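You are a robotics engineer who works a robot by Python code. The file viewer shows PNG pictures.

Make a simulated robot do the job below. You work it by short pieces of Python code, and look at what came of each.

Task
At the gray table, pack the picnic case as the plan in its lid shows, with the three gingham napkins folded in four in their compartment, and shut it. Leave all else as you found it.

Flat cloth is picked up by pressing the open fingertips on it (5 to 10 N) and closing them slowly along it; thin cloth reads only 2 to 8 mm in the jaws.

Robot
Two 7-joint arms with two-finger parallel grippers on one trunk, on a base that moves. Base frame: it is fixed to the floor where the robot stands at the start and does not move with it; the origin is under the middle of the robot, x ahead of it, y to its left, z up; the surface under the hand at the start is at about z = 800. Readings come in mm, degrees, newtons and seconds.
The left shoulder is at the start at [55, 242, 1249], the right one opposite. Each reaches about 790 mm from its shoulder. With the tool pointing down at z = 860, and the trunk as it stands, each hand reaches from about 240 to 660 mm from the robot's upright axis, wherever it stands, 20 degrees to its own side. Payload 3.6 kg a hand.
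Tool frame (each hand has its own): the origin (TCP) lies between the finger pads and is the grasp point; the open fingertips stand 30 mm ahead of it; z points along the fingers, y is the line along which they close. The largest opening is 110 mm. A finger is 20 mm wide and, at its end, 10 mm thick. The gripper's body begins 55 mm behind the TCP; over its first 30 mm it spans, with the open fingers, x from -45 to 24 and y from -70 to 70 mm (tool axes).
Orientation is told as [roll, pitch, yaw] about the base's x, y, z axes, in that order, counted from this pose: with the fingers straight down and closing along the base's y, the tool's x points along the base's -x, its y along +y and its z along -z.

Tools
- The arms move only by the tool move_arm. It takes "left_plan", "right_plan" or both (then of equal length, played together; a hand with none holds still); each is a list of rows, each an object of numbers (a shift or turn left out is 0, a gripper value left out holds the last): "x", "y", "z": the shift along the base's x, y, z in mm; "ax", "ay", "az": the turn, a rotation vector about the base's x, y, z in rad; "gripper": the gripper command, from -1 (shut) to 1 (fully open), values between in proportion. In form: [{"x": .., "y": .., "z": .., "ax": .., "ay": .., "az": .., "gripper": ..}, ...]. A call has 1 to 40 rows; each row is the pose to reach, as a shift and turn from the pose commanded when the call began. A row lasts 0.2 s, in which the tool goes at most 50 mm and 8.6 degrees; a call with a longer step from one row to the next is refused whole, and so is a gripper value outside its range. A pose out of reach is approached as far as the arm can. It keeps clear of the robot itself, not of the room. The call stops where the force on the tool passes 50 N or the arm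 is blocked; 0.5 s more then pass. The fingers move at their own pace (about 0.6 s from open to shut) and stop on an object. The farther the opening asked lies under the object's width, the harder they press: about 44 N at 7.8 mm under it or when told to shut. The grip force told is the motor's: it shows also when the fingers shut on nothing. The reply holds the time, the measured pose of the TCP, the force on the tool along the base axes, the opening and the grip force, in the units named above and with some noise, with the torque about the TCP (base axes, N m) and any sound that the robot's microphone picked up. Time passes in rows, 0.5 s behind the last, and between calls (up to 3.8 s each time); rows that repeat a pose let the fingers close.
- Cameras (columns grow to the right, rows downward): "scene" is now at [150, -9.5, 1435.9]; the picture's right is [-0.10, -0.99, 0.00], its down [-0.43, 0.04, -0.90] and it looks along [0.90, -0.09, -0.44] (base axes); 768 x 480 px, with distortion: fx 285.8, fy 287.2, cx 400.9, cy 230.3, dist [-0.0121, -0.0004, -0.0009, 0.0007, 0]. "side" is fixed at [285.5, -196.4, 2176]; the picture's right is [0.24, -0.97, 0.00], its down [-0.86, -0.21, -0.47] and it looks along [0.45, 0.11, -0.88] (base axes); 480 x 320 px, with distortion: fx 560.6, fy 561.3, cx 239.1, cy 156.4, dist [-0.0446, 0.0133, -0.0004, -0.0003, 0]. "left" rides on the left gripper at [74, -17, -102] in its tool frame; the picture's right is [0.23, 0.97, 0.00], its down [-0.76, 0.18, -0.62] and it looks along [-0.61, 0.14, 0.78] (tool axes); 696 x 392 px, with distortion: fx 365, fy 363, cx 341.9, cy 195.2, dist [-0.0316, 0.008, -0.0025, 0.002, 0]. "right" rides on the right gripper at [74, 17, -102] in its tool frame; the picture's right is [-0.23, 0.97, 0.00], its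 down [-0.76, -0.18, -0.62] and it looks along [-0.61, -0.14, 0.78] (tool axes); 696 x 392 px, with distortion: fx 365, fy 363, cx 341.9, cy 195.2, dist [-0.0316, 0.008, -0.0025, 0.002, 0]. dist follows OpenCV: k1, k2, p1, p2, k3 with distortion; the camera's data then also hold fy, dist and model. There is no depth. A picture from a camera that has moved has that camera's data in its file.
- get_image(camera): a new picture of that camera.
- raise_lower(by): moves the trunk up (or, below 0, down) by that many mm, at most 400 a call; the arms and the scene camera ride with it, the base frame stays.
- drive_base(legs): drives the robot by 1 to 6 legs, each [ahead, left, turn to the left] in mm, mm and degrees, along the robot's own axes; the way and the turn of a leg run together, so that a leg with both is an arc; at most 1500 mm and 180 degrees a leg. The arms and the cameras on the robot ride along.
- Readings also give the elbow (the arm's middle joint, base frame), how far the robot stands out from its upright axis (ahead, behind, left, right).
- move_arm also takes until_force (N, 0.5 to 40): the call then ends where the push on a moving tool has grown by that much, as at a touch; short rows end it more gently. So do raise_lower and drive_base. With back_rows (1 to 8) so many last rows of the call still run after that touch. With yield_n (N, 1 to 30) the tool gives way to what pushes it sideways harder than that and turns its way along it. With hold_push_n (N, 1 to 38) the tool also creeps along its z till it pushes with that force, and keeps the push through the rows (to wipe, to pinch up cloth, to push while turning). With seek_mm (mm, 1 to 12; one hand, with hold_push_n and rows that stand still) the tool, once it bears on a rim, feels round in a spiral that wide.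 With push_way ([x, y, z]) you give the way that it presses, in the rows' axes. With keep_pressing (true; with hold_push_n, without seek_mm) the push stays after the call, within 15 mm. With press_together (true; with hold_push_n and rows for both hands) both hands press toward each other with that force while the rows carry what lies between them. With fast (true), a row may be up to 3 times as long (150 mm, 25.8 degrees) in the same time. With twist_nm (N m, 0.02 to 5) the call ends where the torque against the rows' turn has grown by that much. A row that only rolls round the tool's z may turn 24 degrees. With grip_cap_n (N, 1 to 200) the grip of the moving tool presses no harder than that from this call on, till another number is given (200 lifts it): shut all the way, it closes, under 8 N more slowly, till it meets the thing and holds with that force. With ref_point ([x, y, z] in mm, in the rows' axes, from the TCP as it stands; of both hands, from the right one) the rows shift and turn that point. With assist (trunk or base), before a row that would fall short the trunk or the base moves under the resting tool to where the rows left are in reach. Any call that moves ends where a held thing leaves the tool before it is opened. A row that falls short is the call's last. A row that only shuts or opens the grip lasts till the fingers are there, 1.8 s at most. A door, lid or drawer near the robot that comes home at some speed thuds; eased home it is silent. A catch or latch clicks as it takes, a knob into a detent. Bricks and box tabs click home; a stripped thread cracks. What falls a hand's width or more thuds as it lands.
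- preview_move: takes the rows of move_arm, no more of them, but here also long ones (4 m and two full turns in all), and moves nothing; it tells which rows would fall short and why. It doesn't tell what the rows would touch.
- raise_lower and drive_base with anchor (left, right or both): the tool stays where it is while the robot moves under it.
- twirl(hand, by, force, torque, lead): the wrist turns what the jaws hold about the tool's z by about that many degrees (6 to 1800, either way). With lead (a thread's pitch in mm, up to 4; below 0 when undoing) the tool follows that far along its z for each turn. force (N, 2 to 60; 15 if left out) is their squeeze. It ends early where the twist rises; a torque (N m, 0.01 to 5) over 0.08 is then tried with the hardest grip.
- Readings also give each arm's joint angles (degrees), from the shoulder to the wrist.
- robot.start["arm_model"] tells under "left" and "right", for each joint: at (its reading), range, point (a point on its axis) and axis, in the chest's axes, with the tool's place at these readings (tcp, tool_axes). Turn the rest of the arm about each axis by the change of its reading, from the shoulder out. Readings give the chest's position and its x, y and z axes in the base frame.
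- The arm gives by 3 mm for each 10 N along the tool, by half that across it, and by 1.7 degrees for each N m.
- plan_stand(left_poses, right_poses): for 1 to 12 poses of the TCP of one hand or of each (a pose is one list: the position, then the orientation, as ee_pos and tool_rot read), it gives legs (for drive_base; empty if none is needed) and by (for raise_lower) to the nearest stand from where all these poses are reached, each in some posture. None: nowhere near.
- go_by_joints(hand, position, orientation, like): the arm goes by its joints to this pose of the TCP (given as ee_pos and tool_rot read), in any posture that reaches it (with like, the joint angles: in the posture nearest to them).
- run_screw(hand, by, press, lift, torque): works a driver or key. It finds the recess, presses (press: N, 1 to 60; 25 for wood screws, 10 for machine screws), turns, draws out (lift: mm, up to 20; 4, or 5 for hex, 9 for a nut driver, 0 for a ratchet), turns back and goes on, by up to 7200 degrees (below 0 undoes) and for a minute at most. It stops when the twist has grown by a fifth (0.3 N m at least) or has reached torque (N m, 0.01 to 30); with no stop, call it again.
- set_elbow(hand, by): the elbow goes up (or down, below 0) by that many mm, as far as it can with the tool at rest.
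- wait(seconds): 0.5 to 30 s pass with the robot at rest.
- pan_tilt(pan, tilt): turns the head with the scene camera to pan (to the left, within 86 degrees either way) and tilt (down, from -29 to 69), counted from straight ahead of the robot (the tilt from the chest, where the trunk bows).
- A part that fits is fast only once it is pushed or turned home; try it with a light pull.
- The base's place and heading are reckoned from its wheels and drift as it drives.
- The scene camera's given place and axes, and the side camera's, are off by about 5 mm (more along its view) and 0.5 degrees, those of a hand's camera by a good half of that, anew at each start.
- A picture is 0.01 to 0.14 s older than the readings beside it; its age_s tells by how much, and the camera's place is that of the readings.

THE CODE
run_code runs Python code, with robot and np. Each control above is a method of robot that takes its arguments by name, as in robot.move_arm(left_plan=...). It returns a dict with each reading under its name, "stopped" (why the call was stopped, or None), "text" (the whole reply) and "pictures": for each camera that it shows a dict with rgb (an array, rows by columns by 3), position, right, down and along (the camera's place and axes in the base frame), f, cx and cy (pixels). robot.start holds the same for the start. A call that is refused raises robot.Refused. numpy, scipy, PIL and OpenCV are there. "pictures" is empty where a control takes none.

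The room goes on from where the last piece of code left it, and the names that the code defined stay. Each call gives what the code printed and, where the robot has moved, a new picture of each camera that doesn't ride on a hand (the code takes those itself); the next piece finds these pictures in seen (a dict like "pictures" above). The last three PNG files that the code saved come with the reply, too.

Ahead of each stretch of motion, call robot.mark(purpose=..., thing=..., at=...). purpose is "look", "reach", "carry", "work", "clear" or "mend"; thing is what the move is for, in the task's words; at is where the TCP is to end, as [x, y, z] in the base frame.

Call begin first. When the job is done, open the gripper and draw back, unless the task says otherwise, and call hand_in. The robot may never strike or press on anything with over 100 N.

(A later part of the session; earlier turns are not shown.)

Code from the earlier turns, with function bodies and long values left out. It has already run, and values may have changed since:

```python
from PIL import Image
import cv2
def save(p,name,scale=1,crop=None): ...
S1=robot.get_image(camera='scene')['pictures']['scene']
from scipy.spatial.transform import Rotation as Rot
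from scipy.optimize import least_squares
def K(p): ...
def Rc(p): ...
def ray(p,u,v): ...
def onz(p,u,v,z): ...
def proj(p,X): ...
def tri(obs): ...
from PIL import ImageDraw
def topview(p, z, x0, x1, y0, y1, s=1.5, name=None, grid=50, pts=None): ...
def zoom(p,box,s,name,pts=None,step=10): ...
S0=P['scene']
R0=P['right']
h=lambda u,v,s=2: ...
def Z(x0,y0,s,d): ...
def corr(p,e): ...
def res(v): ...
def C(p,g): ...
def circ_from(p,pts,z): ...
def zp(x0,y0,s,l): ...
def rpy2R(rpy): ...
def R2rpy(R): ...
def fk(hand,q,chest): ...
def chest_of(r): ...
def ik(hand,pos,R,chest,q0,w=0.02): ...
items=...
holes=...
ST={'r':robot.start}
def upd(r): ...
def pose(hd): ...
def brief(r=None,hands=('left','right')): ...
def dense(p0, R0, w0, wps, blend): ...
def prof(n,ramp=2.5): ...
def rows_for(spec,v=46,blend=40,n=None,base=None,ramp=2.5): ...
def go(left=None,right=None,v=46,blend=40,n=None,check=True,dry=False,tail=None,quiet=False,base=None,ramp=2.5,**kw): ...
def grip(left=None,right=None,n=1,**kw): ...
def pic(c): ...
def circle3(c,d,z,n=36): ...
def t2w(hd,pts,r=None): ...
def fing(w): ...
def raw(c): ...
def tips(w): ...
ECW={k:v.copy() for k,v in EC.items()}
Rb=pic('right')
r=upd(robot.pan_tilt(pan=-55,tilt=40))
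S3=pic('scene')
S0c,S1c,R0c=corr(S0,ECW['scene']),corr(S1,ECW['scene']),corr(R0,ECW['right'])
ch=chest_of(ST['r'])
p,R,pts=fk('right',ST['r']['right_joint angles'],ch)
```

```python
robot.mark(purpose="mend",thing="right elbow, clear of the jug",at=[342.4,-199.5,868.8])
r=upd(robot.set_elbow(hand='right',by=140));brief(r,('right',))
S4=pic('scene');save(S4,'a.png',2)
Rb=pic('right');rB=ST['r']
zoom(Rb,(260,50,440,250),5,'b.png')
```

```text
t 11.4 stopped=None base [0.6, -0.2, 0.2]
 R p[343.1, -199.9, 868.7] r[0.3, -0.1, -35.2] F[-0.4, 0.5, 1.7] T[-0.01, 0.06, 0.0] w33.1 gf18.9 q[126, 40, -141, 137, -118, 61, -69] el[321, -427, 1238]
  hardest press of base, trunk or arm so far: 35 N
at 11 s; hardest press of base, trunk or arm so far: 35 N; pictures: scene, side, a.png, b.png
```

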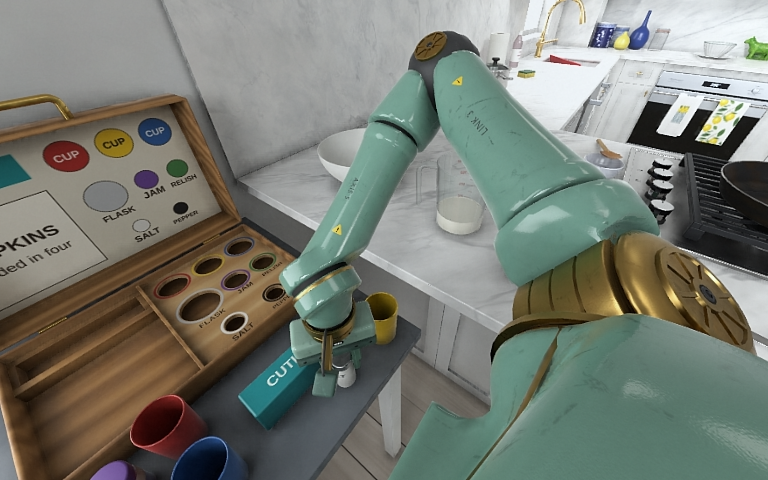

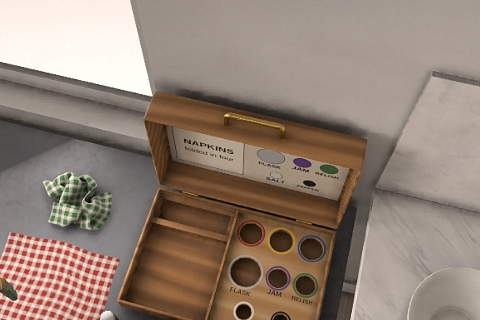

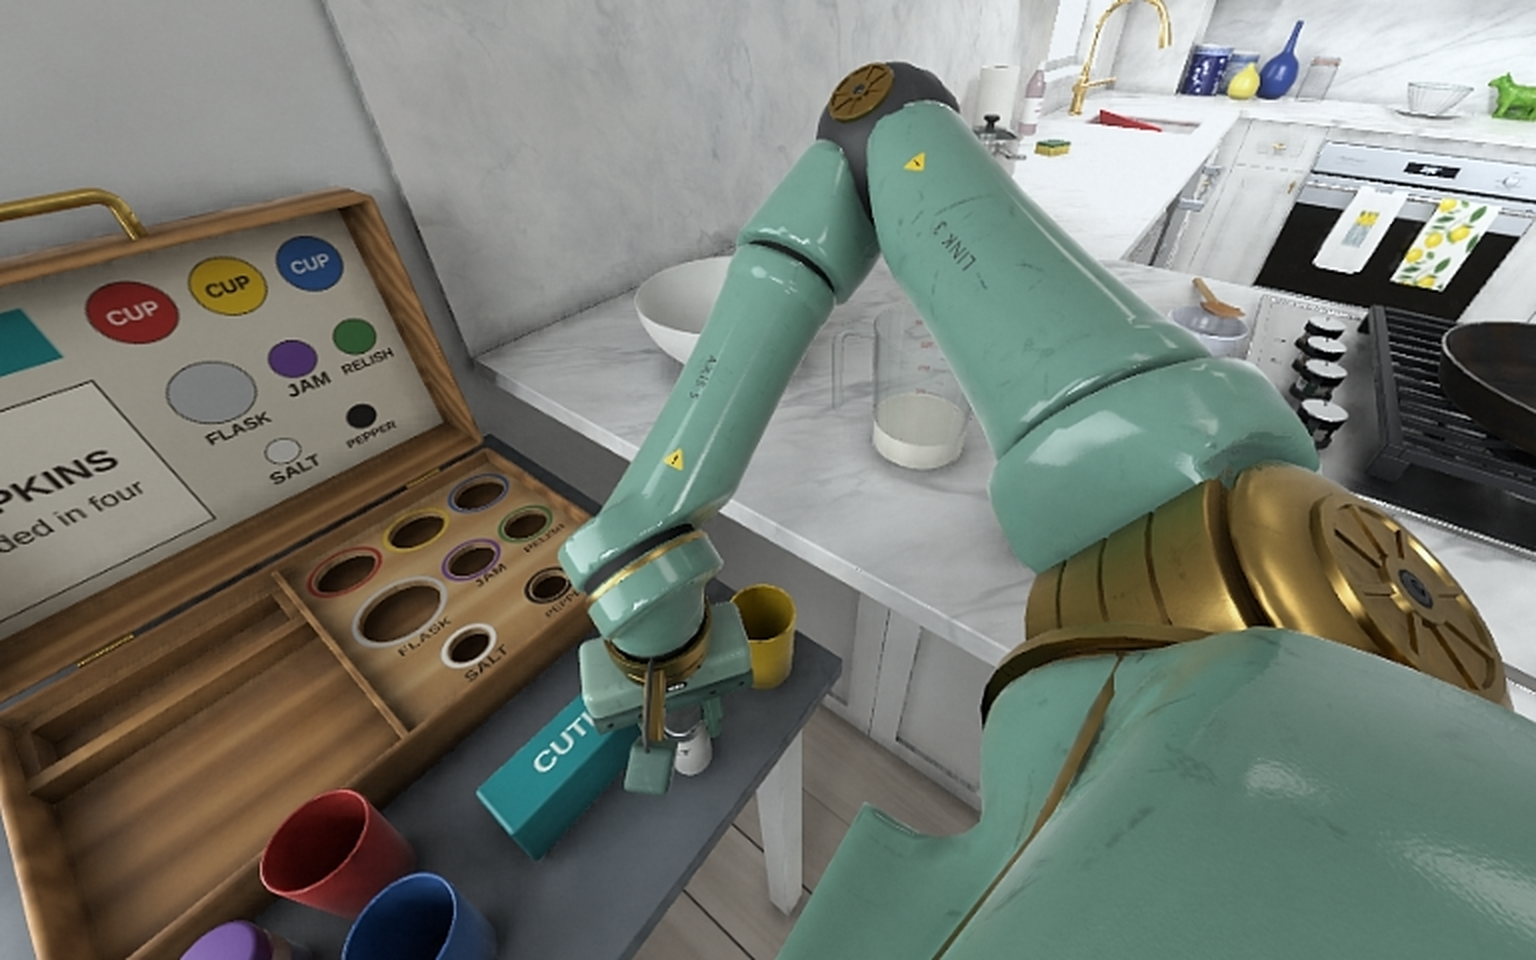

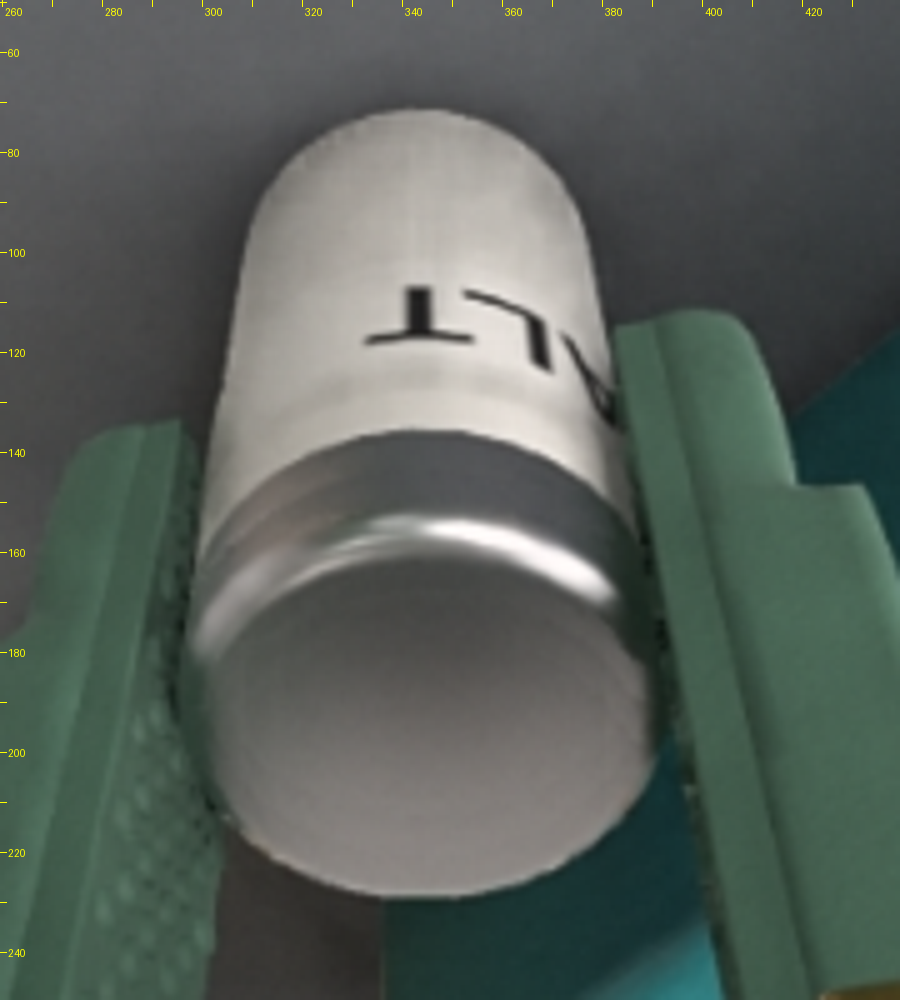

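```python
c,d=circ_from(Rb,zp(260,50,5,[(250,225),(300,150),(360,118),(425,108),(490,122),(545,162),(582,225)]),802);print(c,d)
def w2t(hd,X,r=None):
    r=r or ST['r'];return (np.array(X,float)-np.array(r[hd+'_ee_pos']))@rpy2R(r[hd+'_tool_rot'])
objT=w2t('right',np.r_[c,802],rB);print(objT.round(1))
robot.mark(purpose="carry",thing="salt",at=[580,-142,874])
go(right=[([343,-200,955],[0,0,-35]),([579,-143,955],None),([579,-143,915],None)],blend=45)
Rc_=pic('right');rC=ST['r']
zoom(Rc_,(240,20,460,250),4,'a.png',pts=np.r_[circle3(holes['salt'],49,833),circle3(t2w('right',objT)[0],34,t2w('right',objT)[0][2])])
```

```text
[ 342.9 -199.3] 33.3
[ 0.6  0.  66.7]
t 13.8 stopped=None base [0.6, -0.2, 0.2]
 R p[578.6, -142.8, 914.3] r[-0.2, 0.0, -34.6] F[0.2, 0.3, -0.4] T[-0.05, 0.02, 0.01] w33.1 gf19.5 q[114, 21, -122, 77, -93, 80, -119] el[381, -328, 1205]
  right joints allow a turn about the tool's z of: [290.0, -50.0]
  hardest press of base, trunk or arm so far: 35 N
at 14 s; hardest press of base, trunk or arm so far: 35 N; pictures: scene, side, a.png
```

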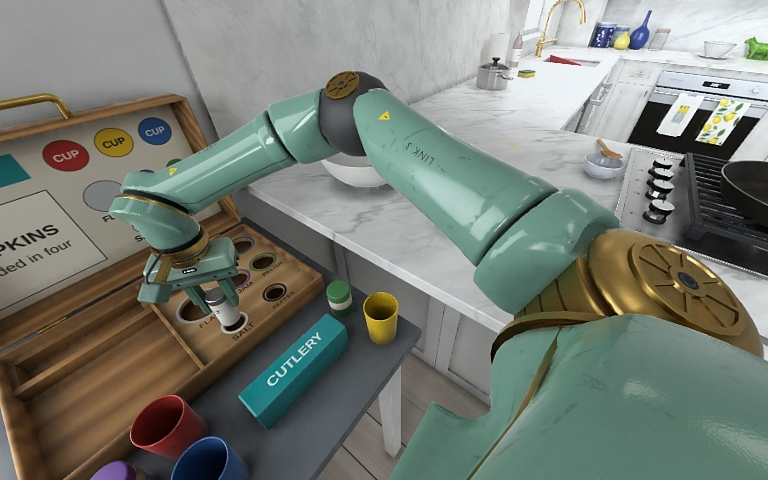

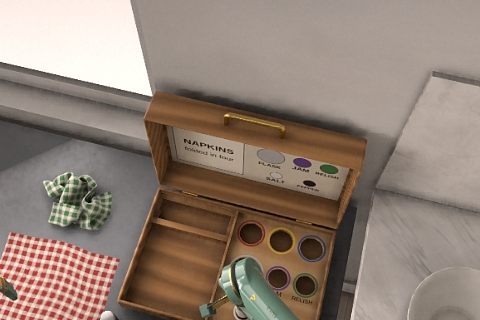

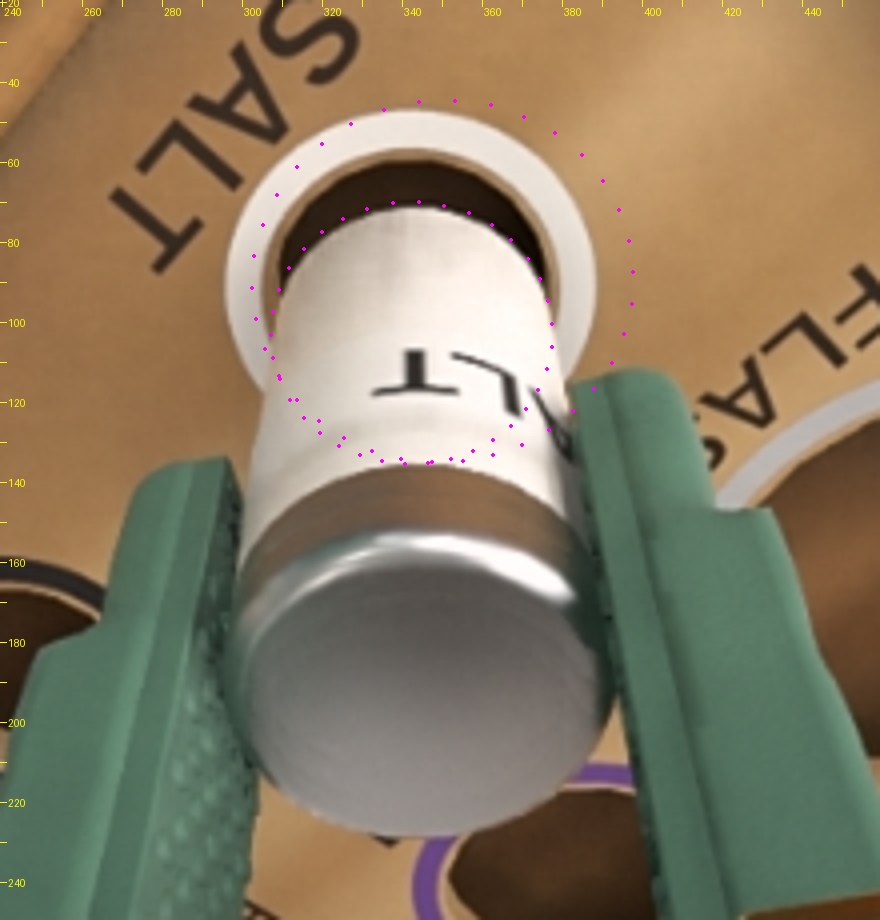

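```python
from scipy.ndimage import map_coordinates, gaussian_filter
def samp(im,uv): return np.stack([map_coordinates(im[...,k],[uv[:,1],uv[:,0]],order=1,cval=np.nan) for k in range(3)],1)
def edge_pts(p,c,d,z,ang,rng=2.0,thr=12,sm=.7,cond=None):
    im=gaussian_filter(p['rgb'].astype(float),(sm,sm,0));rs=np.arange(-rng-.5,rng+.51,.125)+d/2;out=[]
    for a in np.radians(ang):
        X=np.c_[c[0]+rs*np.cos(a),c[1]+rs*np.sin(a),np.full(len(rs),z)];uv=proj(p,X);I=samp(im,uv)
        if np.isnan(I).any(): continue
        g=np.linalg.norm(I[8:]-I[:-8],axis=1);i=int(np.argmax(g))
        if g[i]>thr and 0<i<len(g)-1 and (cond is None or cond(I[0],I[-1])): out.append(uv[i+4])
    return np.array(out).reshape(-1,2)
def wood(a,b): return b[0]>b[1]*1.12 and b[1]>b[2]*1.12 and b[0]>70
def backproj(p,uv,z):
    n=cv2.undistortPoints(np.array(uv,float).reshape(-1,1,2),K(p),np.array(p['dist'],float))[:,0]
    d=np.c_[n,np.ones(len(n))]@Rc(p);o=np.array(p['position']);return o+d*((z-o[2])/d[:,2])[:,None]
def fitc(Q,c0,d0,fixd=False):
    s=least_squares(lambda v:np.linalg.norm(Q[:,:2]-v[:2],axis=1)-(d0 if fixd else v[2])/2,np.r_[c0,d0],loss='cauchy',f_scale=.3);return s.x,np.median(abs(s.fun))
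RING={}
for k,d in dict(salt=49.5,pep=49.5,flask=86,jam=61,rel=61,red=70.5,yel=70.5,blue=70.5).items():
    uv=edge_pts(R0c,holes[k],d,833,np.arange(0,360,5),thr=6,sm=.4);x,e=fitc(backproj(R0c,uv,833),holes[k],d);print(k,x.round(1),round(e,2),len(uv));RING[k]=x
def plate(p,keys,shift=(0,0),z0=833,rng=7,name=None,fixz=False):
    im=gaussian_filter(p['rgb'].astype(float),(.8,.8,0));ang=np.radians(np.arange(0,360,5));best=(-1,)
    for dx in np.arange(-rng,rng+.1,1):
        for dy in np.arange(-rng,rng+.1,1):
            sc=0
            for k in keys:
                c=RING[k][:2]+shift+[dx,dy];r=RING[k][2]/2
                I=[samp(im,proj(p,np.c_[c[0]+q*np.cos(ang),c[1]+q*np.sin(ang),np.full(len(ang),z0)])) for q in (r+1,r-1,r-3.5)]
                w=(I[0][:,0]>I[0][:,1]*1.12)&(I[0][:,1]>I[0][:,2]*1.12)
                sc+=np.nansum(w*np.clip(np.linalg.norm(I[0]-I[1],axis=1)-np.linalg.norm(I[1]-I[2],axis=1),0,50))
            if sc>best[0]: best=(sc,dx,dy)
    v=np.array([shift[0]+best[1],shift[1]+best[2],z0,0.]);c0=RING[keys[0]][:2]
    def cen(k,v): return c0+v[:2]+Rot.from_euler('z',v[3],degrees=True).as_matrix()[:2,:2]@(RING[k][:2]-c0)
    for it in range(3):
        UV={k:edge_pts(p,cen(k,v),RING[k][2],v[2],np.arange(0,360,3),rng=1.6,cond=wood) for k in keys}
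        def f(v): return np.concatenate([np.linalg.norm(backproj(p,UV[k],v[2])[:,:2]-cen(k,v),axis=1)-RING[k][2]/2 for k in keys if len(UV[k])]+[[(v[2]-z0)*(5 if fixz else .05),v[3]*.3]])
        s=least_squares(f,v,loss='cauchy',f_scale=.3);v=s.x
    print('plate shift',v.round(2),'centre',cen(keys[0],v).round(1),{k:len(UV[k]) for k in keys},'med',np.median(abs(s.fun)).round(2))
    if name:
        I=Image.fromarray(p['rgb']).resize((1392,784),Image.BICUBIC);D=ImageDraw.Draw(I)
        for k in RING:
            for u,w in proj(p,circle3(cen(k,v),RING[k][2],v[2],60)): D.ellipse([2*u,2*w,2*u+2,2*w+2],fill=(255,0,255))
        I.save(name)
    return cen(keys[0],v),v
hc,pv=plate(Rc_,['salt','pep','flask','jam'],name='a.png')
print('base now',t2w('right',objT)[0].round(1))
```

```text
salt [ 581.4 -140.4   48.9] 0.16 72
pep [ 579.6 -230.4   48.3] 0.14 72
flask [ 677.  -122.2   86.6] 0.24 68
jam [ 680.3 -202.3   60.5] 0.16 71
rel [ 678.7 -270.2   61. ] 0.19 72
red [ 777.4 -112.2   70.7] 0.28 66
yel [ 775.5 -190.2   70.6] 0.26 67
blue [ 773.7 -268.1   70.6] 0.31 68
plate shift [-1.650e+00 -4.510e+00  8.285e+02 -4.000e-02] centre [ 579.8 -144.9] {'salt': 88, 'pep': 66, 'flask': 77, 'jam': 30} med 0.14
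base now [ 578.  -142.6  847.6]
at 14 s; hardest press of base, trunk or arm so far: 35 N; pictures: a.png
```

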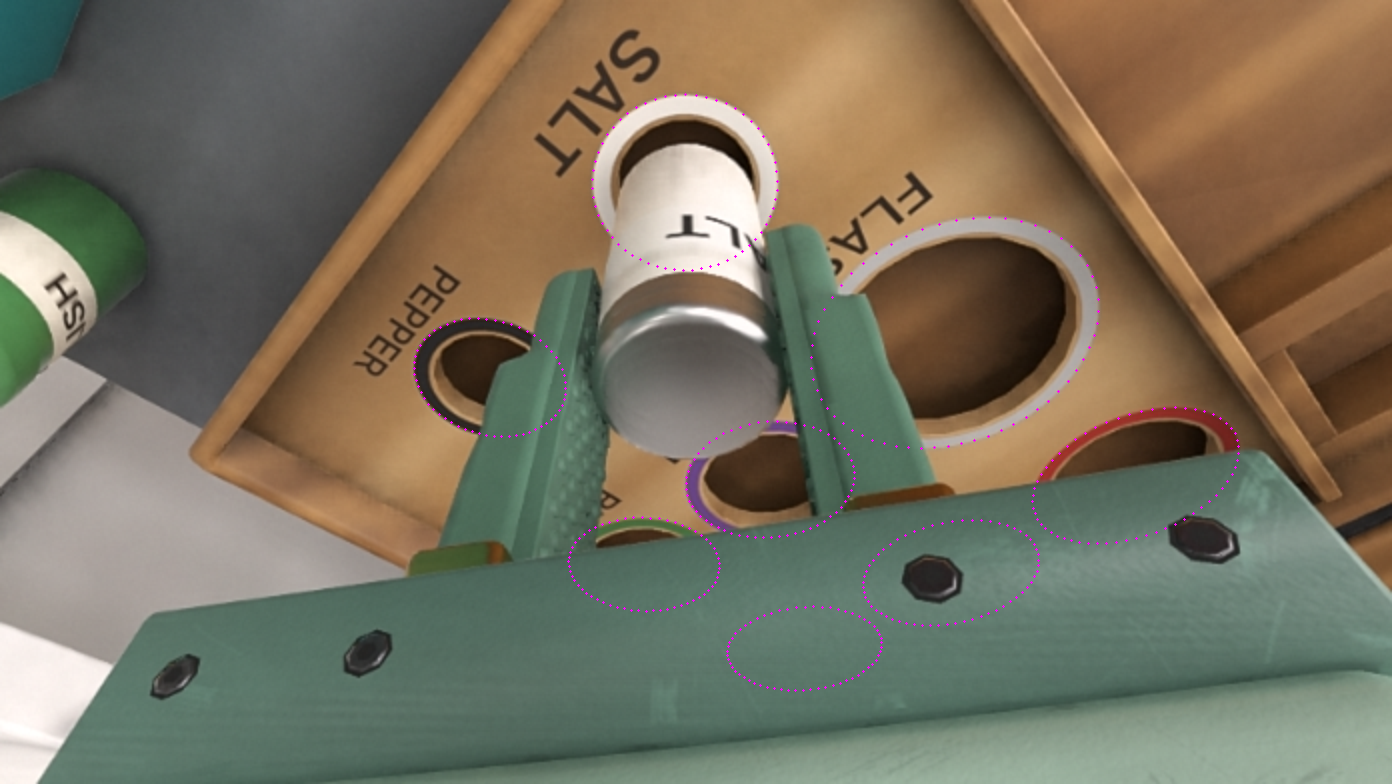

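```python
go(right=[([579.2,-144.2,906],[0,0,-35]),([579.2,-144.2,866],None)],v=8,blend=4,ramp=1,until_force=6)
save(pic('right'),'a.png',1.5)
```

```text
t 16.3 stopped=stopped in row 7 (right hand): the force on the tool changed by as much as was asked; the commanded pose now lies on the row's line, as far along as the tool got base [0.6, -0.2, 0.2]
 R p[580.3, -143.9, 875.5] r[-0.3, 0.0, -35.1] F[-0.3, 0.2, -0.4] T[-0.03, -0.03, 0.0] w33.1 gf18.8 q[110, 20, -122, 75, -94, 77, -118] el[386, -324, 1181]
  right joints allow a turn about the tool's z of: [290.0, -50.0]
  hardest press of base, trunk or arm so far: 35 N
  stopped in row 7 (right hand): the force on the tool changed by as much as was asked; the commanded pose now lies on the row's line, as far along as the tool got
at 16 s; hardest press of base, trunk or arm so far: 35 N; pictures: scene, side, a.png
```

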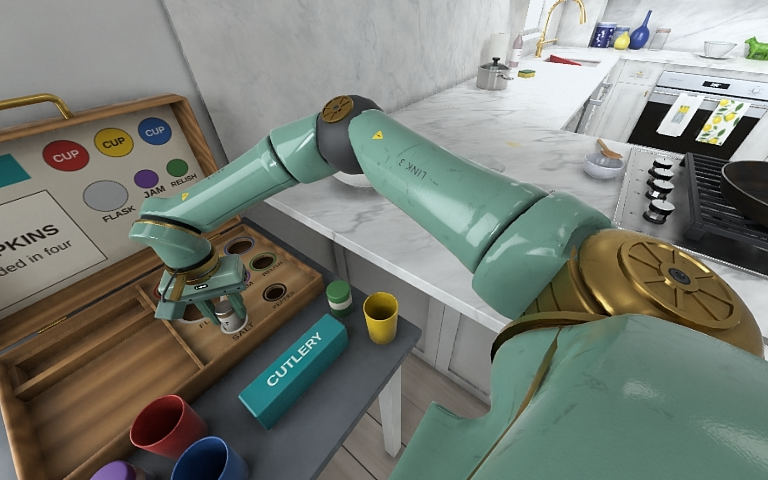

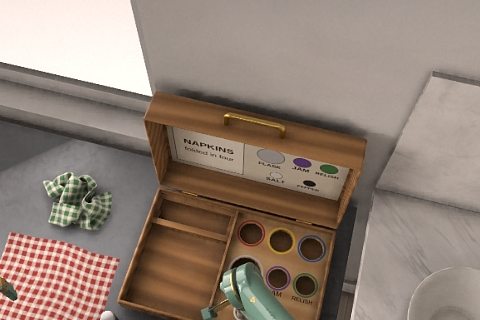

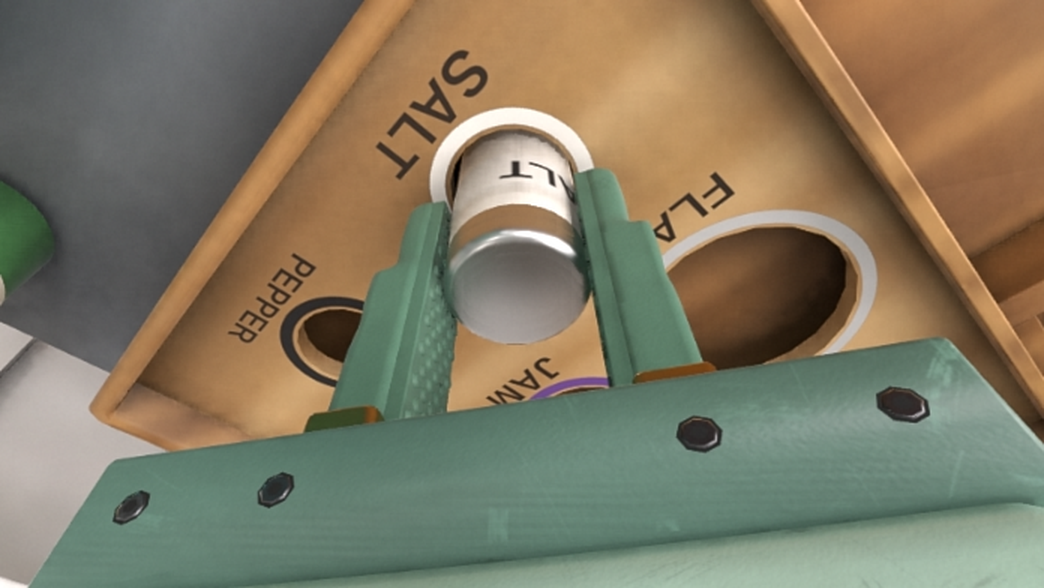

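```python
robot.mark(purpose="clear",thing="salt",at=[580,-144,940])
grip(right=52)
robot.mark(purpose="reach",thing="yellow cup",at=[346,-307,881])
go(right=[([580,-144,950],[0,0,-35],56),([400,-280,965],None,84),([346,-307,945],None,86)],blend=45)
Ra=pic('right')
def rim(p,c0,d,z,rng=8,ang=np.arange(0,360,5),name=None,fixz=False):
    im=gaussian_filter(p['rgb'].astype(float),(.8,.8,0));a=np.radians(ang);best=(-1,)
    for dx in np.arange(-rng,rng+.1,.7):
        for dy in np.arange(-rng,rng+.1,.7):
            I=[samp(im,proj(p,np.c_[c0[0]+dx+q*np.cos(a),c0[1]+dy+q*np.sin(a),np.full(len(a),z)])) for q in (d/2+.8,d/2-.8)]
            sc=np.nansum(np.clip(np.linalg.norm(I[0]-I[1],axis=1),0,70))
            if sc>best[0]: best=(sc,dx,dy)
    x=np.r_[c0[0]+best[1],c0[1]+best[2],d]
    for it in range(2):
        uv=edge_pts(p,x[:2],x[2],z,np.arange(0,360,3),rng=1.2);x,e=fitc(backproj(p,uv,z),x[:2],x[2])
    print('rim',x.round(1),'at z',z,'n',len(uv),'med',round(e,2))
    if name: zoom(p,(0,0,696,392),2,name,pts=circle3(x,x[2],z,60),step=25)
    return x
x=rim(Ra,(346,-307),62,886,name='a.png')
```

```text
t 17.5 stopped=None base [0.6, -0.2, 0.2]
 R p[578.9, -144.1, 875.3] r[-0.3, 0.0, -35.2] F[0.1, 0.1, 0.0] T[-0.02, 0.01, 0.0] w52.2 gf0.2 q[110, 20, -122, 76, -94, 77, -117] el[385, -325, 1181]
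  left_mean force: [-0.18, 0.16, 0.02]
  right_mean force: [-0.02, 0.21, 0.02]
  right joints allow a turn about the tool's z of: [290.0, -50.0]
  hardest press of base, trunk or arm so far: 35 N
t 20.1 stopped=None base [0.6, -0.2, 0.2]
 R p[346.2, -306.6, 945.7] r[0.3, -0.3, -34.9] F[0.2, 0.2, -0.1] T[-0.02, 0.02, 0.0] w84.2 gf0.0 q[130, 76, -125, 139, -120, 97, -114] el[178, -539, 1181]
  right joints allow a turn about the tool's z of: [290.0, -60.0]
  hardest press of base, trunk or arm so far: 35 N
rim [ 345.  -303.4   61. ] at z 886 n 91 med 0.11
at 20 s; hardest press of base, trunk or arm so far: 35 N; pictures: scene, side, a.png
```

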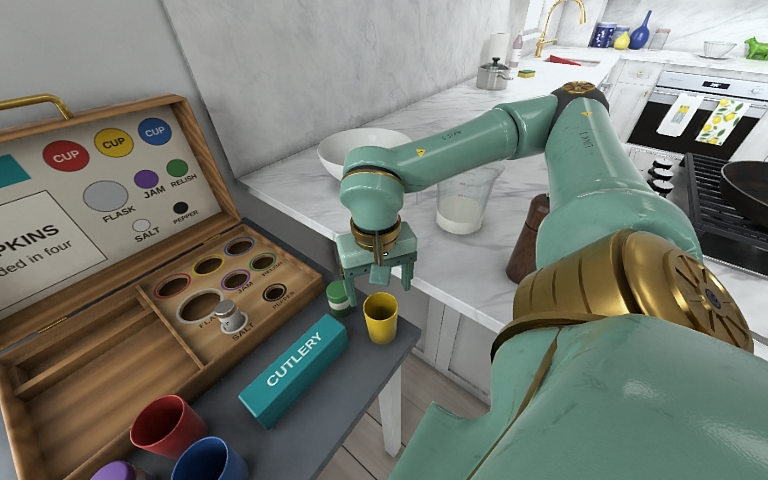

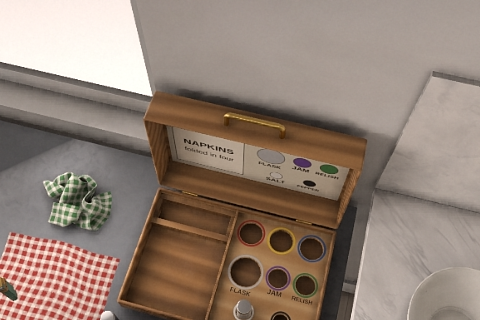

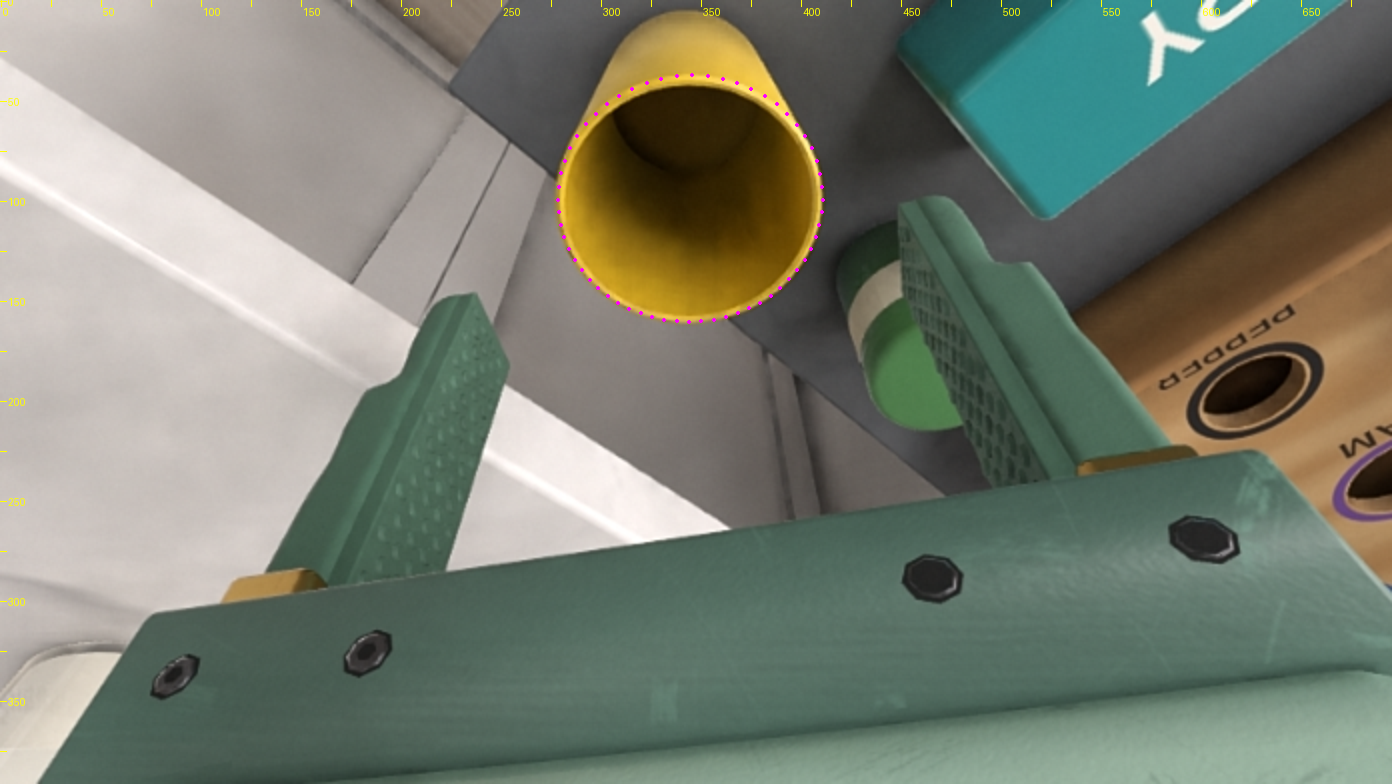

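```python
S5=pic('scene')
zoom(S5,(420,60,660,300),5,'a.png',pts=np.array(fk('right',ST['r']['right_joint angles'],chest_of(ST['r']))[2]))
b=onz(S5,524,270,908);print(b)
for z in (1000,1040,1080,1120): print(z,onz(S5,544,198,z).round(0),onz(S5,465,165,z).round(0))
```

```text
[ 160.41985404 -514.79884837  908.        ]
1000 [ 181. -635. 1000.] [ 374. -675. 1000.]
1040 [ 176. -564. 1040.] [ 345. -599. 1040.]
1080 [ 171. -493. 1080.] [ 315. -523. 1080.]
1120 [ 165. -422. 1120.] [ 285. -447. 1120.]
at 20 s; hardest press of base, trunk or arm so far: 35 N; pictures: a.png
```

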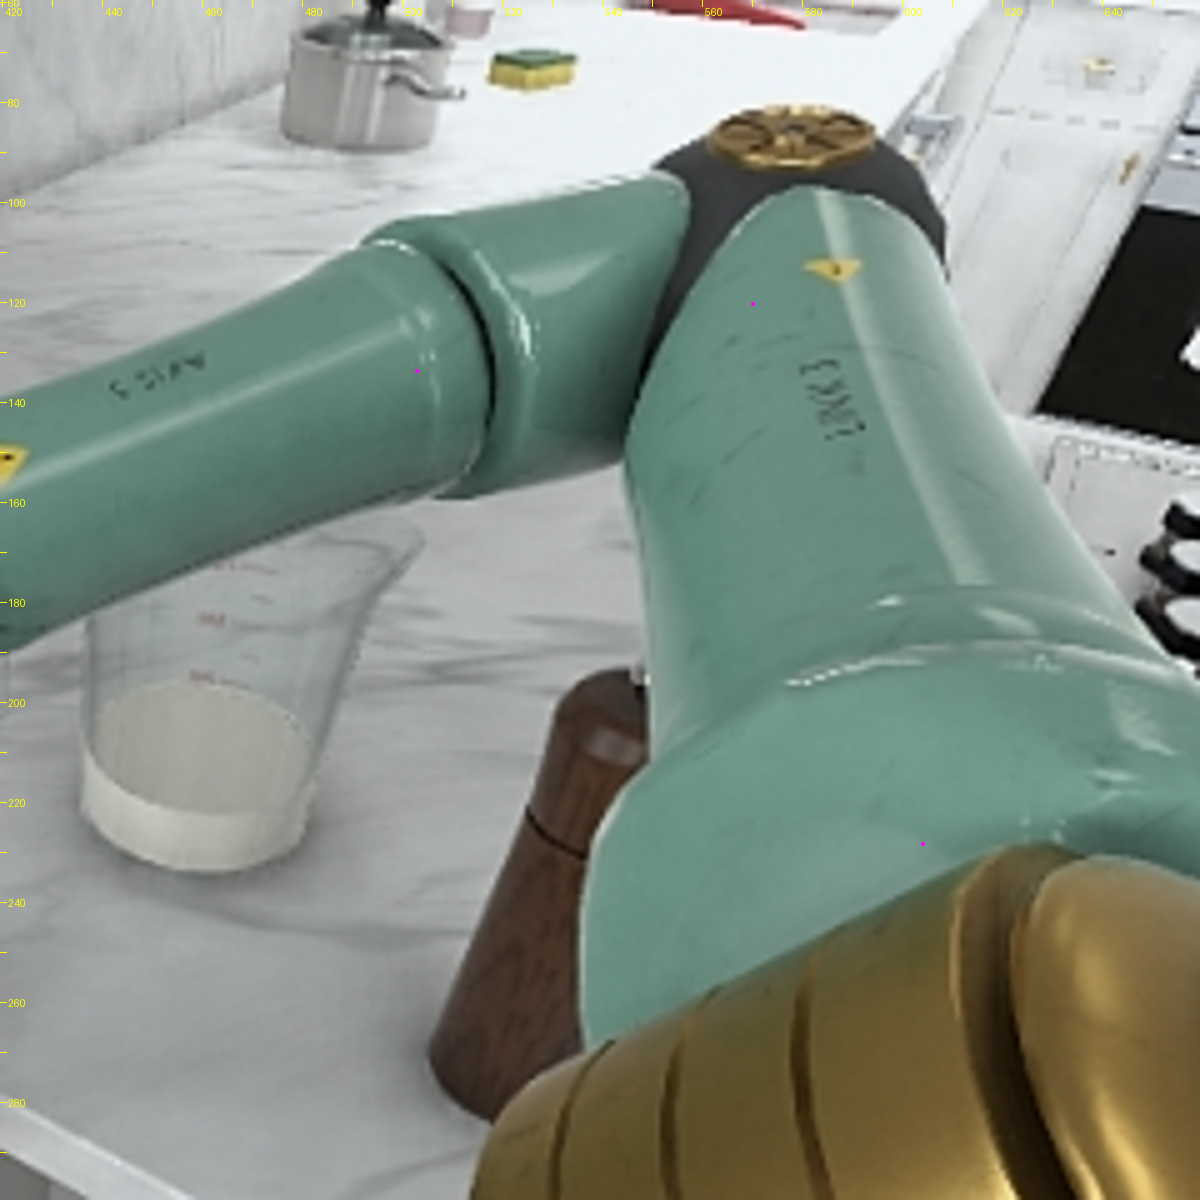

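```python
robot.mark(purpose="reach",thing="yellow cup",at=[345.5,-304,880])
r=upd(robot.set_elbow(hand='right',by=70));brief(r,('right',))
if r['right_elbow'][2]>1225:
    go(right=[([345.5,-304,915],[0,0,-35],84),([345.5,-304,880],None,80)],v=30,blend=15)
    grip(right=0,grip_cap_n=22)
    Rb=pic('right');rB=ST['r'];x=rim(Rb,(345.5,-304),61.5,886,rng=4,name='a.png')
```

```text
t 21.1 stopped=None base [0.6, -0.2, 0.2]
 R p[345.7, -307.0, 945.4] r[0.3, -0.2, -34.9] F[-0.1, 0.2, -0.2] T[-0.03, -0.01, 0.0] w84.2 gf0.1 q[148, 72, -145, 139, -114, 87, -111] el[180, -532, 1215]
  right hand out of reach, approached as far as the arm can: row 1
  hardest press of base, trunk or arm so far: 35 N
at 21 s; hardest press of base, trunk or arm so far: 35 N; pictures: scene, side
```

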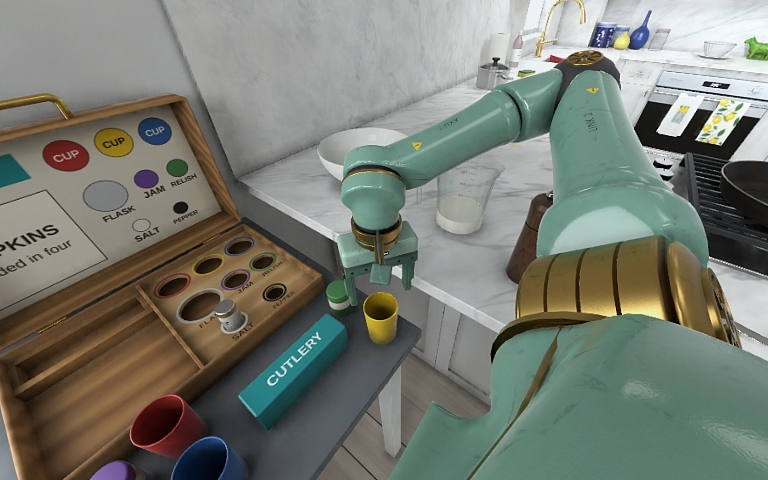

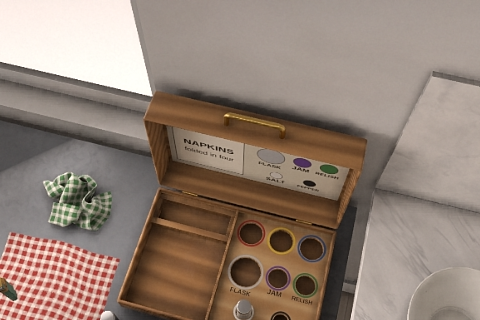

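```python
def ik3(hand,pos,R,chest,q0,q3):
    def f(q):
        p,Rq,_=fk(hand,q,chest);return np.r_[p-pos,200*Rot.from_matrix(Rq@R.T).as_rotvec(),5*(q[2]-q3)]
    s=least_squares(f,q0);return s.x.round(0),round(np.linalg.norm(s.fun),1),fk(hand,s.x,chest)[2][3].round(0)
ch=chest_of(ST['r']);q=np.array(ST['r']['right_joint angles'])
for q3 in (-145,-135,-125,-115): print(q3,ik3('right',np.array([345.5,-304,880]),rpy2R([0,0,-35]),ch,q,q3))
for b in [(135,60),(135,100)]:
    ch2=(ch[0]+[b[0],b[1],0],ch[1]);print(b)
    for k in ('rel','blue','cut'):
        print(k,ik3('right',np.r_[items[k],868],rpy2R([0,0,-35]),ch2,q,-125))
    for k in ('red','yel','blue','cut','pep'):
        print('h',k,ik3('right',np.r_[holes[k],890],rpy2R([0,0,-45]),ch2,np.array([110, 20, -122, 76, -94, 77, -117.]),-120))
```

```text
-145 (array([ 133.,   68., -145.,  136., -122.,   76., -102.]), np.float64(0.0), array([ 209., -525., 1197.]))
-135 (array([ 124.,   72., -135.,  136., -125.,   82., -105.]), np.float64(0.0), array([ 201., -531., 1176.]))
-125 (array([ 116.,   74., -125.,  136., -127.,   87., -107.]), np.float64(0.0), array([ 196., -535., 1160.]))
-115 (array([ 107.,   75., -115.,  136., -130.,   90., -109.]), np.float64(0.0), array([ 191., -537., 1147.]))
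(135, 60)
rel (array([ 114.,   88., -125.,  138., -133.,   90., -120.]), np.float64(0.0), array([ 256., -493., 1139.]))
blue (array([ 119.,    5., -125.,  140., -122.,   65.,  -29.]), np.float64(0.0), array([ 523., -186., 1229.]))
cut (array([ 108.,   57., -125.,  150., -138.,   86.,  -75.]), np.float64(0.0), array([ 410., -431., 1156.]))
h red (array([ 106.,   15., -120.,   52.,  -92.,   85., -127.]), np.float64(0.0), array([ 528., -236., 1162.]))
h yel (array([ 106.,   24., -120.,   55.,  -93.,   84., -133.]), np.float64(0.0), array([ 515., -287., 1163.]))
h blue (array([ 106.,   31., -120.,   53.,  -94.,   85., -143.]), np.float64(0.0), array([ 500., -322., 1160.]))
h cut (array([  96.,  -17., -120.,   11.,  -91.,   96., -137.]), np.float64(3.7), array([ 510.,  -67., 1112.]))
h pep (array([ 114.,   59., -120.,  116., -116.,   84., -104.]), np.float64(0.0), array([ 400., -436., 1176.]))
(135, 100)
rel (array([ 116.,   95., -125.,  134., -132.,   92., -132.]), np.float64(0.0), array([ 221., -455., 1130.]))
blue (array([ 114.,   17., -125.,  146., -130.,   73.,  -36.]), np.float64(0.0), array([ 521., -210., 1200.]))
cut (array([ 108.,   70., -125.,  150., -139.,   88.,  -88.]), np.float64(0.0), array([ 350., -427., 1148.]))
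h red (array([ 106.,   20., -120.,   54.,  -93.,   84., -130.]), np.float64(0.0), array([ 522., -223., 1163.]))
h yel (array([ 106.,   28., -120.,   54.,  -94.,   85., -138.]), np.float64(0.0), array([ 507., -266., 1162.]))
h blue (array([ 105.,   33., -120.,   49.,  -93.,   86., -149.]), np.float64(0.0), array([ 494., -293., 1156.]))
h cut (array([ 101.,   -5., -120.,   30.,  -90.,   91., -130.]), np.float64(0.0), array([ 528.,  -88., 1137.]))
h pep (array([ 114.,   65., -120.,  114., -116.,   85., -112.]), np.float64(0.0), array([ 374., -413., 1171.]))
at 21 s; hardest press of base, trunk or arm so far: 35 N; pictures: none, as the robot has not moved
```

```python
go(right=[([345.5,-304,915],[0,0,-35],84),([345.5,-304,880],None,80)],v=30,blend=15)
grip(right=0,grip_cap_n=22)
Rb=pic('right');rB=ST['r'];x=rim(Rb,(345.5,-304),61.5,886,rng=4,name='a.png')
def sphere_outline(p,c,r,n=48):
    d=np.array(c)-p['position'];d/=np.linalg.norm(d);a=np.cross(d,[0,0,1.]);a/=np.linalg.norm(a);b=np.cross(d,a);t=np.linspace(0,2*np.pi,n)[:,None]
    return c+r*(np.cos(t)*a+np.sin(t)*b)
wc=np.array([365,-189,1383.])
zoom(S0c,(470,70,700,340),4,'b.png',pts=np.r_[sphere_outline(S0c,wc,45),sphere_outline(S0c,wc,60),[wc]])
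```

```text
t 22.3 stopped=None base [0.5, -0.2, 0.2]
 R p[345.6, -304.0, 880.1] r[-0.3, 0.0, -35.0] F[0.1, 0.3, 0.0] T[-0.04, 0.02, 0.01] w81.3 gf0.1 q[126, 70, -137, 136, -124, 81, -104] el[204, -529, 1182]
  right joints allow a turn about the tool's z of: [280.0, -70.0]
  hardest press of base, trunk or arm so far: 35 N
t 23.5 stopped=None base [0.6, -0.2, 0.2]
 R p[346.0, -304.1, 880.3] r[-0.4, 0.1, -35.1] F[0.1, 0.7, 1.0] T[0.0, 0.04, 0.01] w60.2 gf21.3 q[126, 71, -137, 136, -124, 81, -104] el[204, -529, 1182]
  left_mean force: [-0.09, 0.16, -0.04]
  right_mean force: [0.02, -0.01, 0.25]
  right joints allow a turn about the tool's z of: [280.0, -70.0]
  hardest press of base, trunk or arm so far: 35 N
rim [ 344.9 -302.8   60.9] at z 886 n 81 med 0.13
at 24 s; hardest press of base, trunk or arm so far: 35 N; pictures: scene, side, a.png, b.png
```

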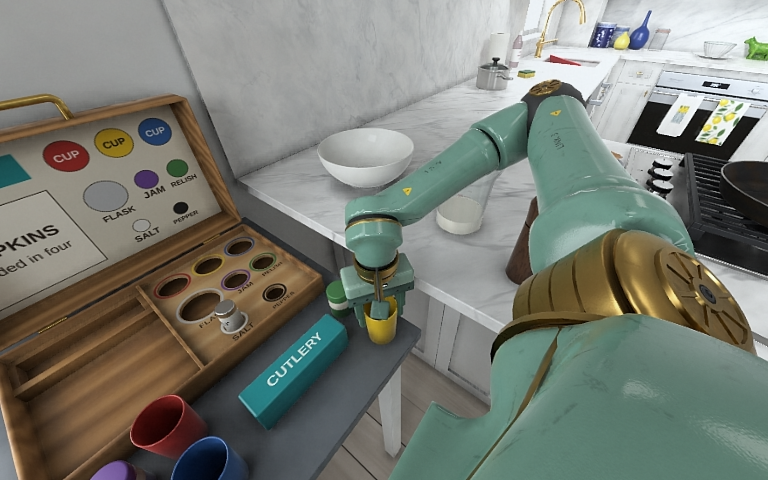

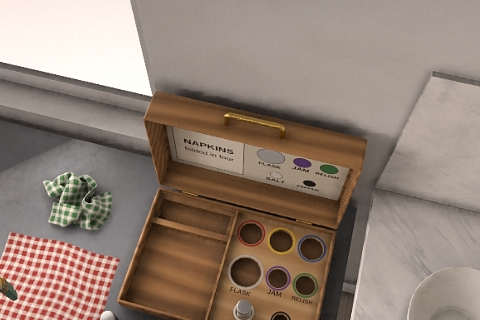

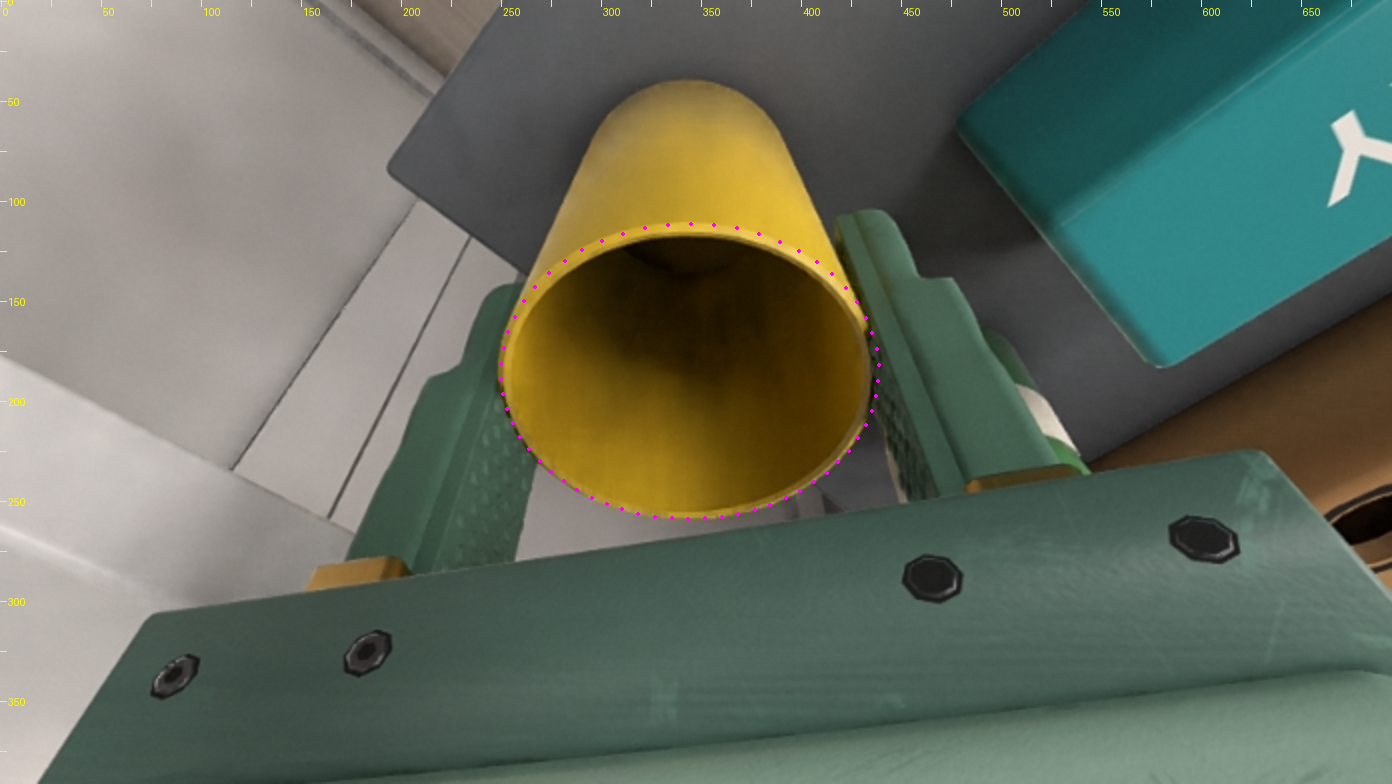

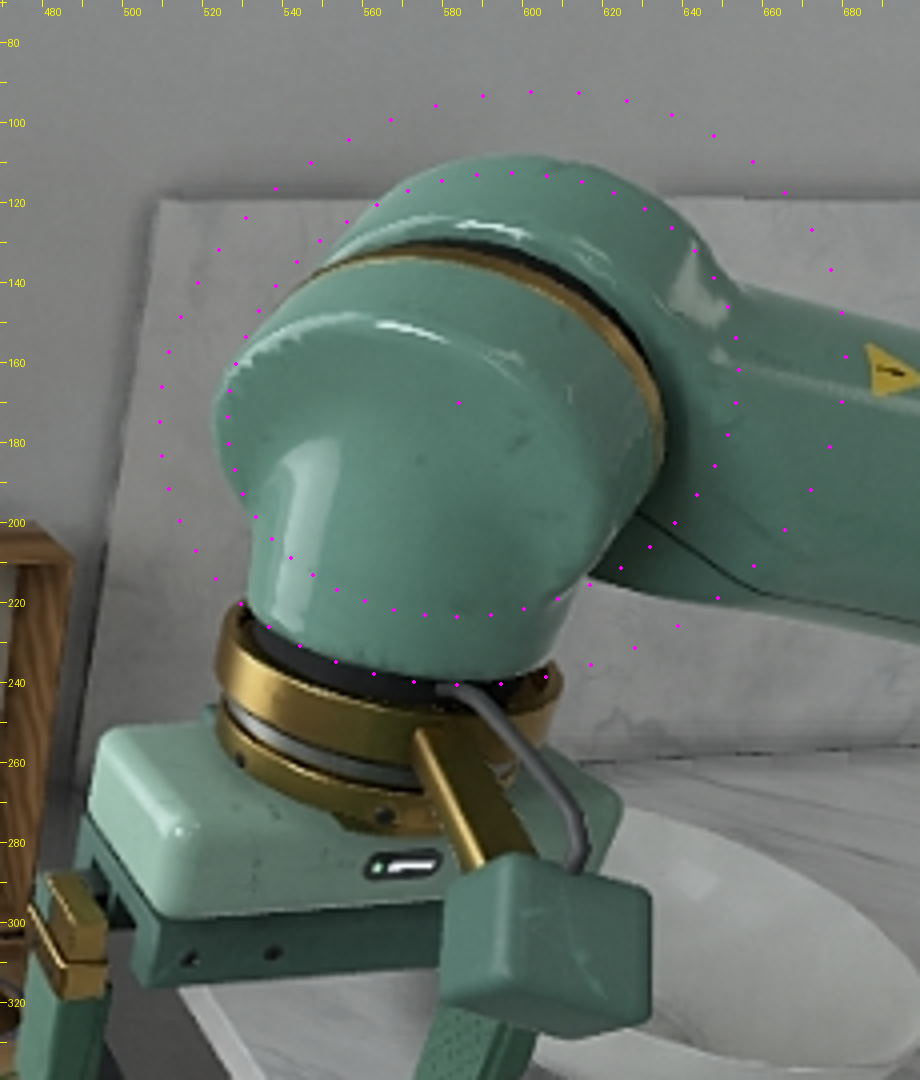

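```python
objT=w2t('right',np.r_[x[:2],886],rB);print(objT.round(1))
robot.mark(purpose="carry",thing="yellow cup",at=[775,-194,887])
go(right=[([346,-304,975],[0,0,-35]),([590,-225,965],[0,0,-40])],blend=50)
r=upd(robot.drive_base(legs=[[135,20,0]]));brief();print(r['stands out'])
r=upd(robot.pan_tilt(pan=-5,tilt=45))
Rc_=pic('right');rC=ST['r']
hc,pv=plate(Rc_,['yel','red','blue','flask'],shift=(-1.6,-4.5),z0=829,rng=12,name='a.png')
```

```text
[ 1.7  0.3 -5.7]
t 25.9 stopped=None base [0.6, -0.2, 0.2]
 R p[590.0, -224.2, 964.6] r[0.3, 0.1, -40.0] F[0.1, 0.0, -0.6] T[0.0, 0.0, 0.0] w60.2 gf21.1 q[114, 33, -112, 78, -104, 94, -127] el[355, -390, 1203]
  right joints allow a turn about the tool's z of: [320.0, -40.0]
  hardest press of base, trunk or arm so far: 35 N
t 28.1 stopped=None base [131.1, 19.1, 0.3]
 L p[554.2, 380.1, 1068.5] r[0.1, -0.1, 34.8] F[0.0, 0.0, 0.2] T[-0.01, 0.0, 0.01] w110.1 gf0.1 q[131, 72, -104, 115, -119, 124, -146] el[326, 550, 1203]
 R p[722.5, -204.5, 964.2] r[0.2, 0.0, -40.1] F[0.6, 0.8, -0.6] T[-0.1, 0.06, 0.0] w60.2 gf21.2 q[114, 33, -112, 78, -104, 94, -127] el[487, -371, 1203]
  hardest press of base, trunk or arm so far: 35 N
[650.0, 290.0, 600.0, 460.0]
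plate shift [-2.240e+00 -6.260e+00  8.284e+02  3.000e-01] centre [ 773.3 -196.4] {'yel': 57, 'red': 56, 'blue': 0, 'flask': 0} med 0.13
at 30 s; hardest press of base, trunk or arm so far: 35 N; pictures: scene, side, a.png
```

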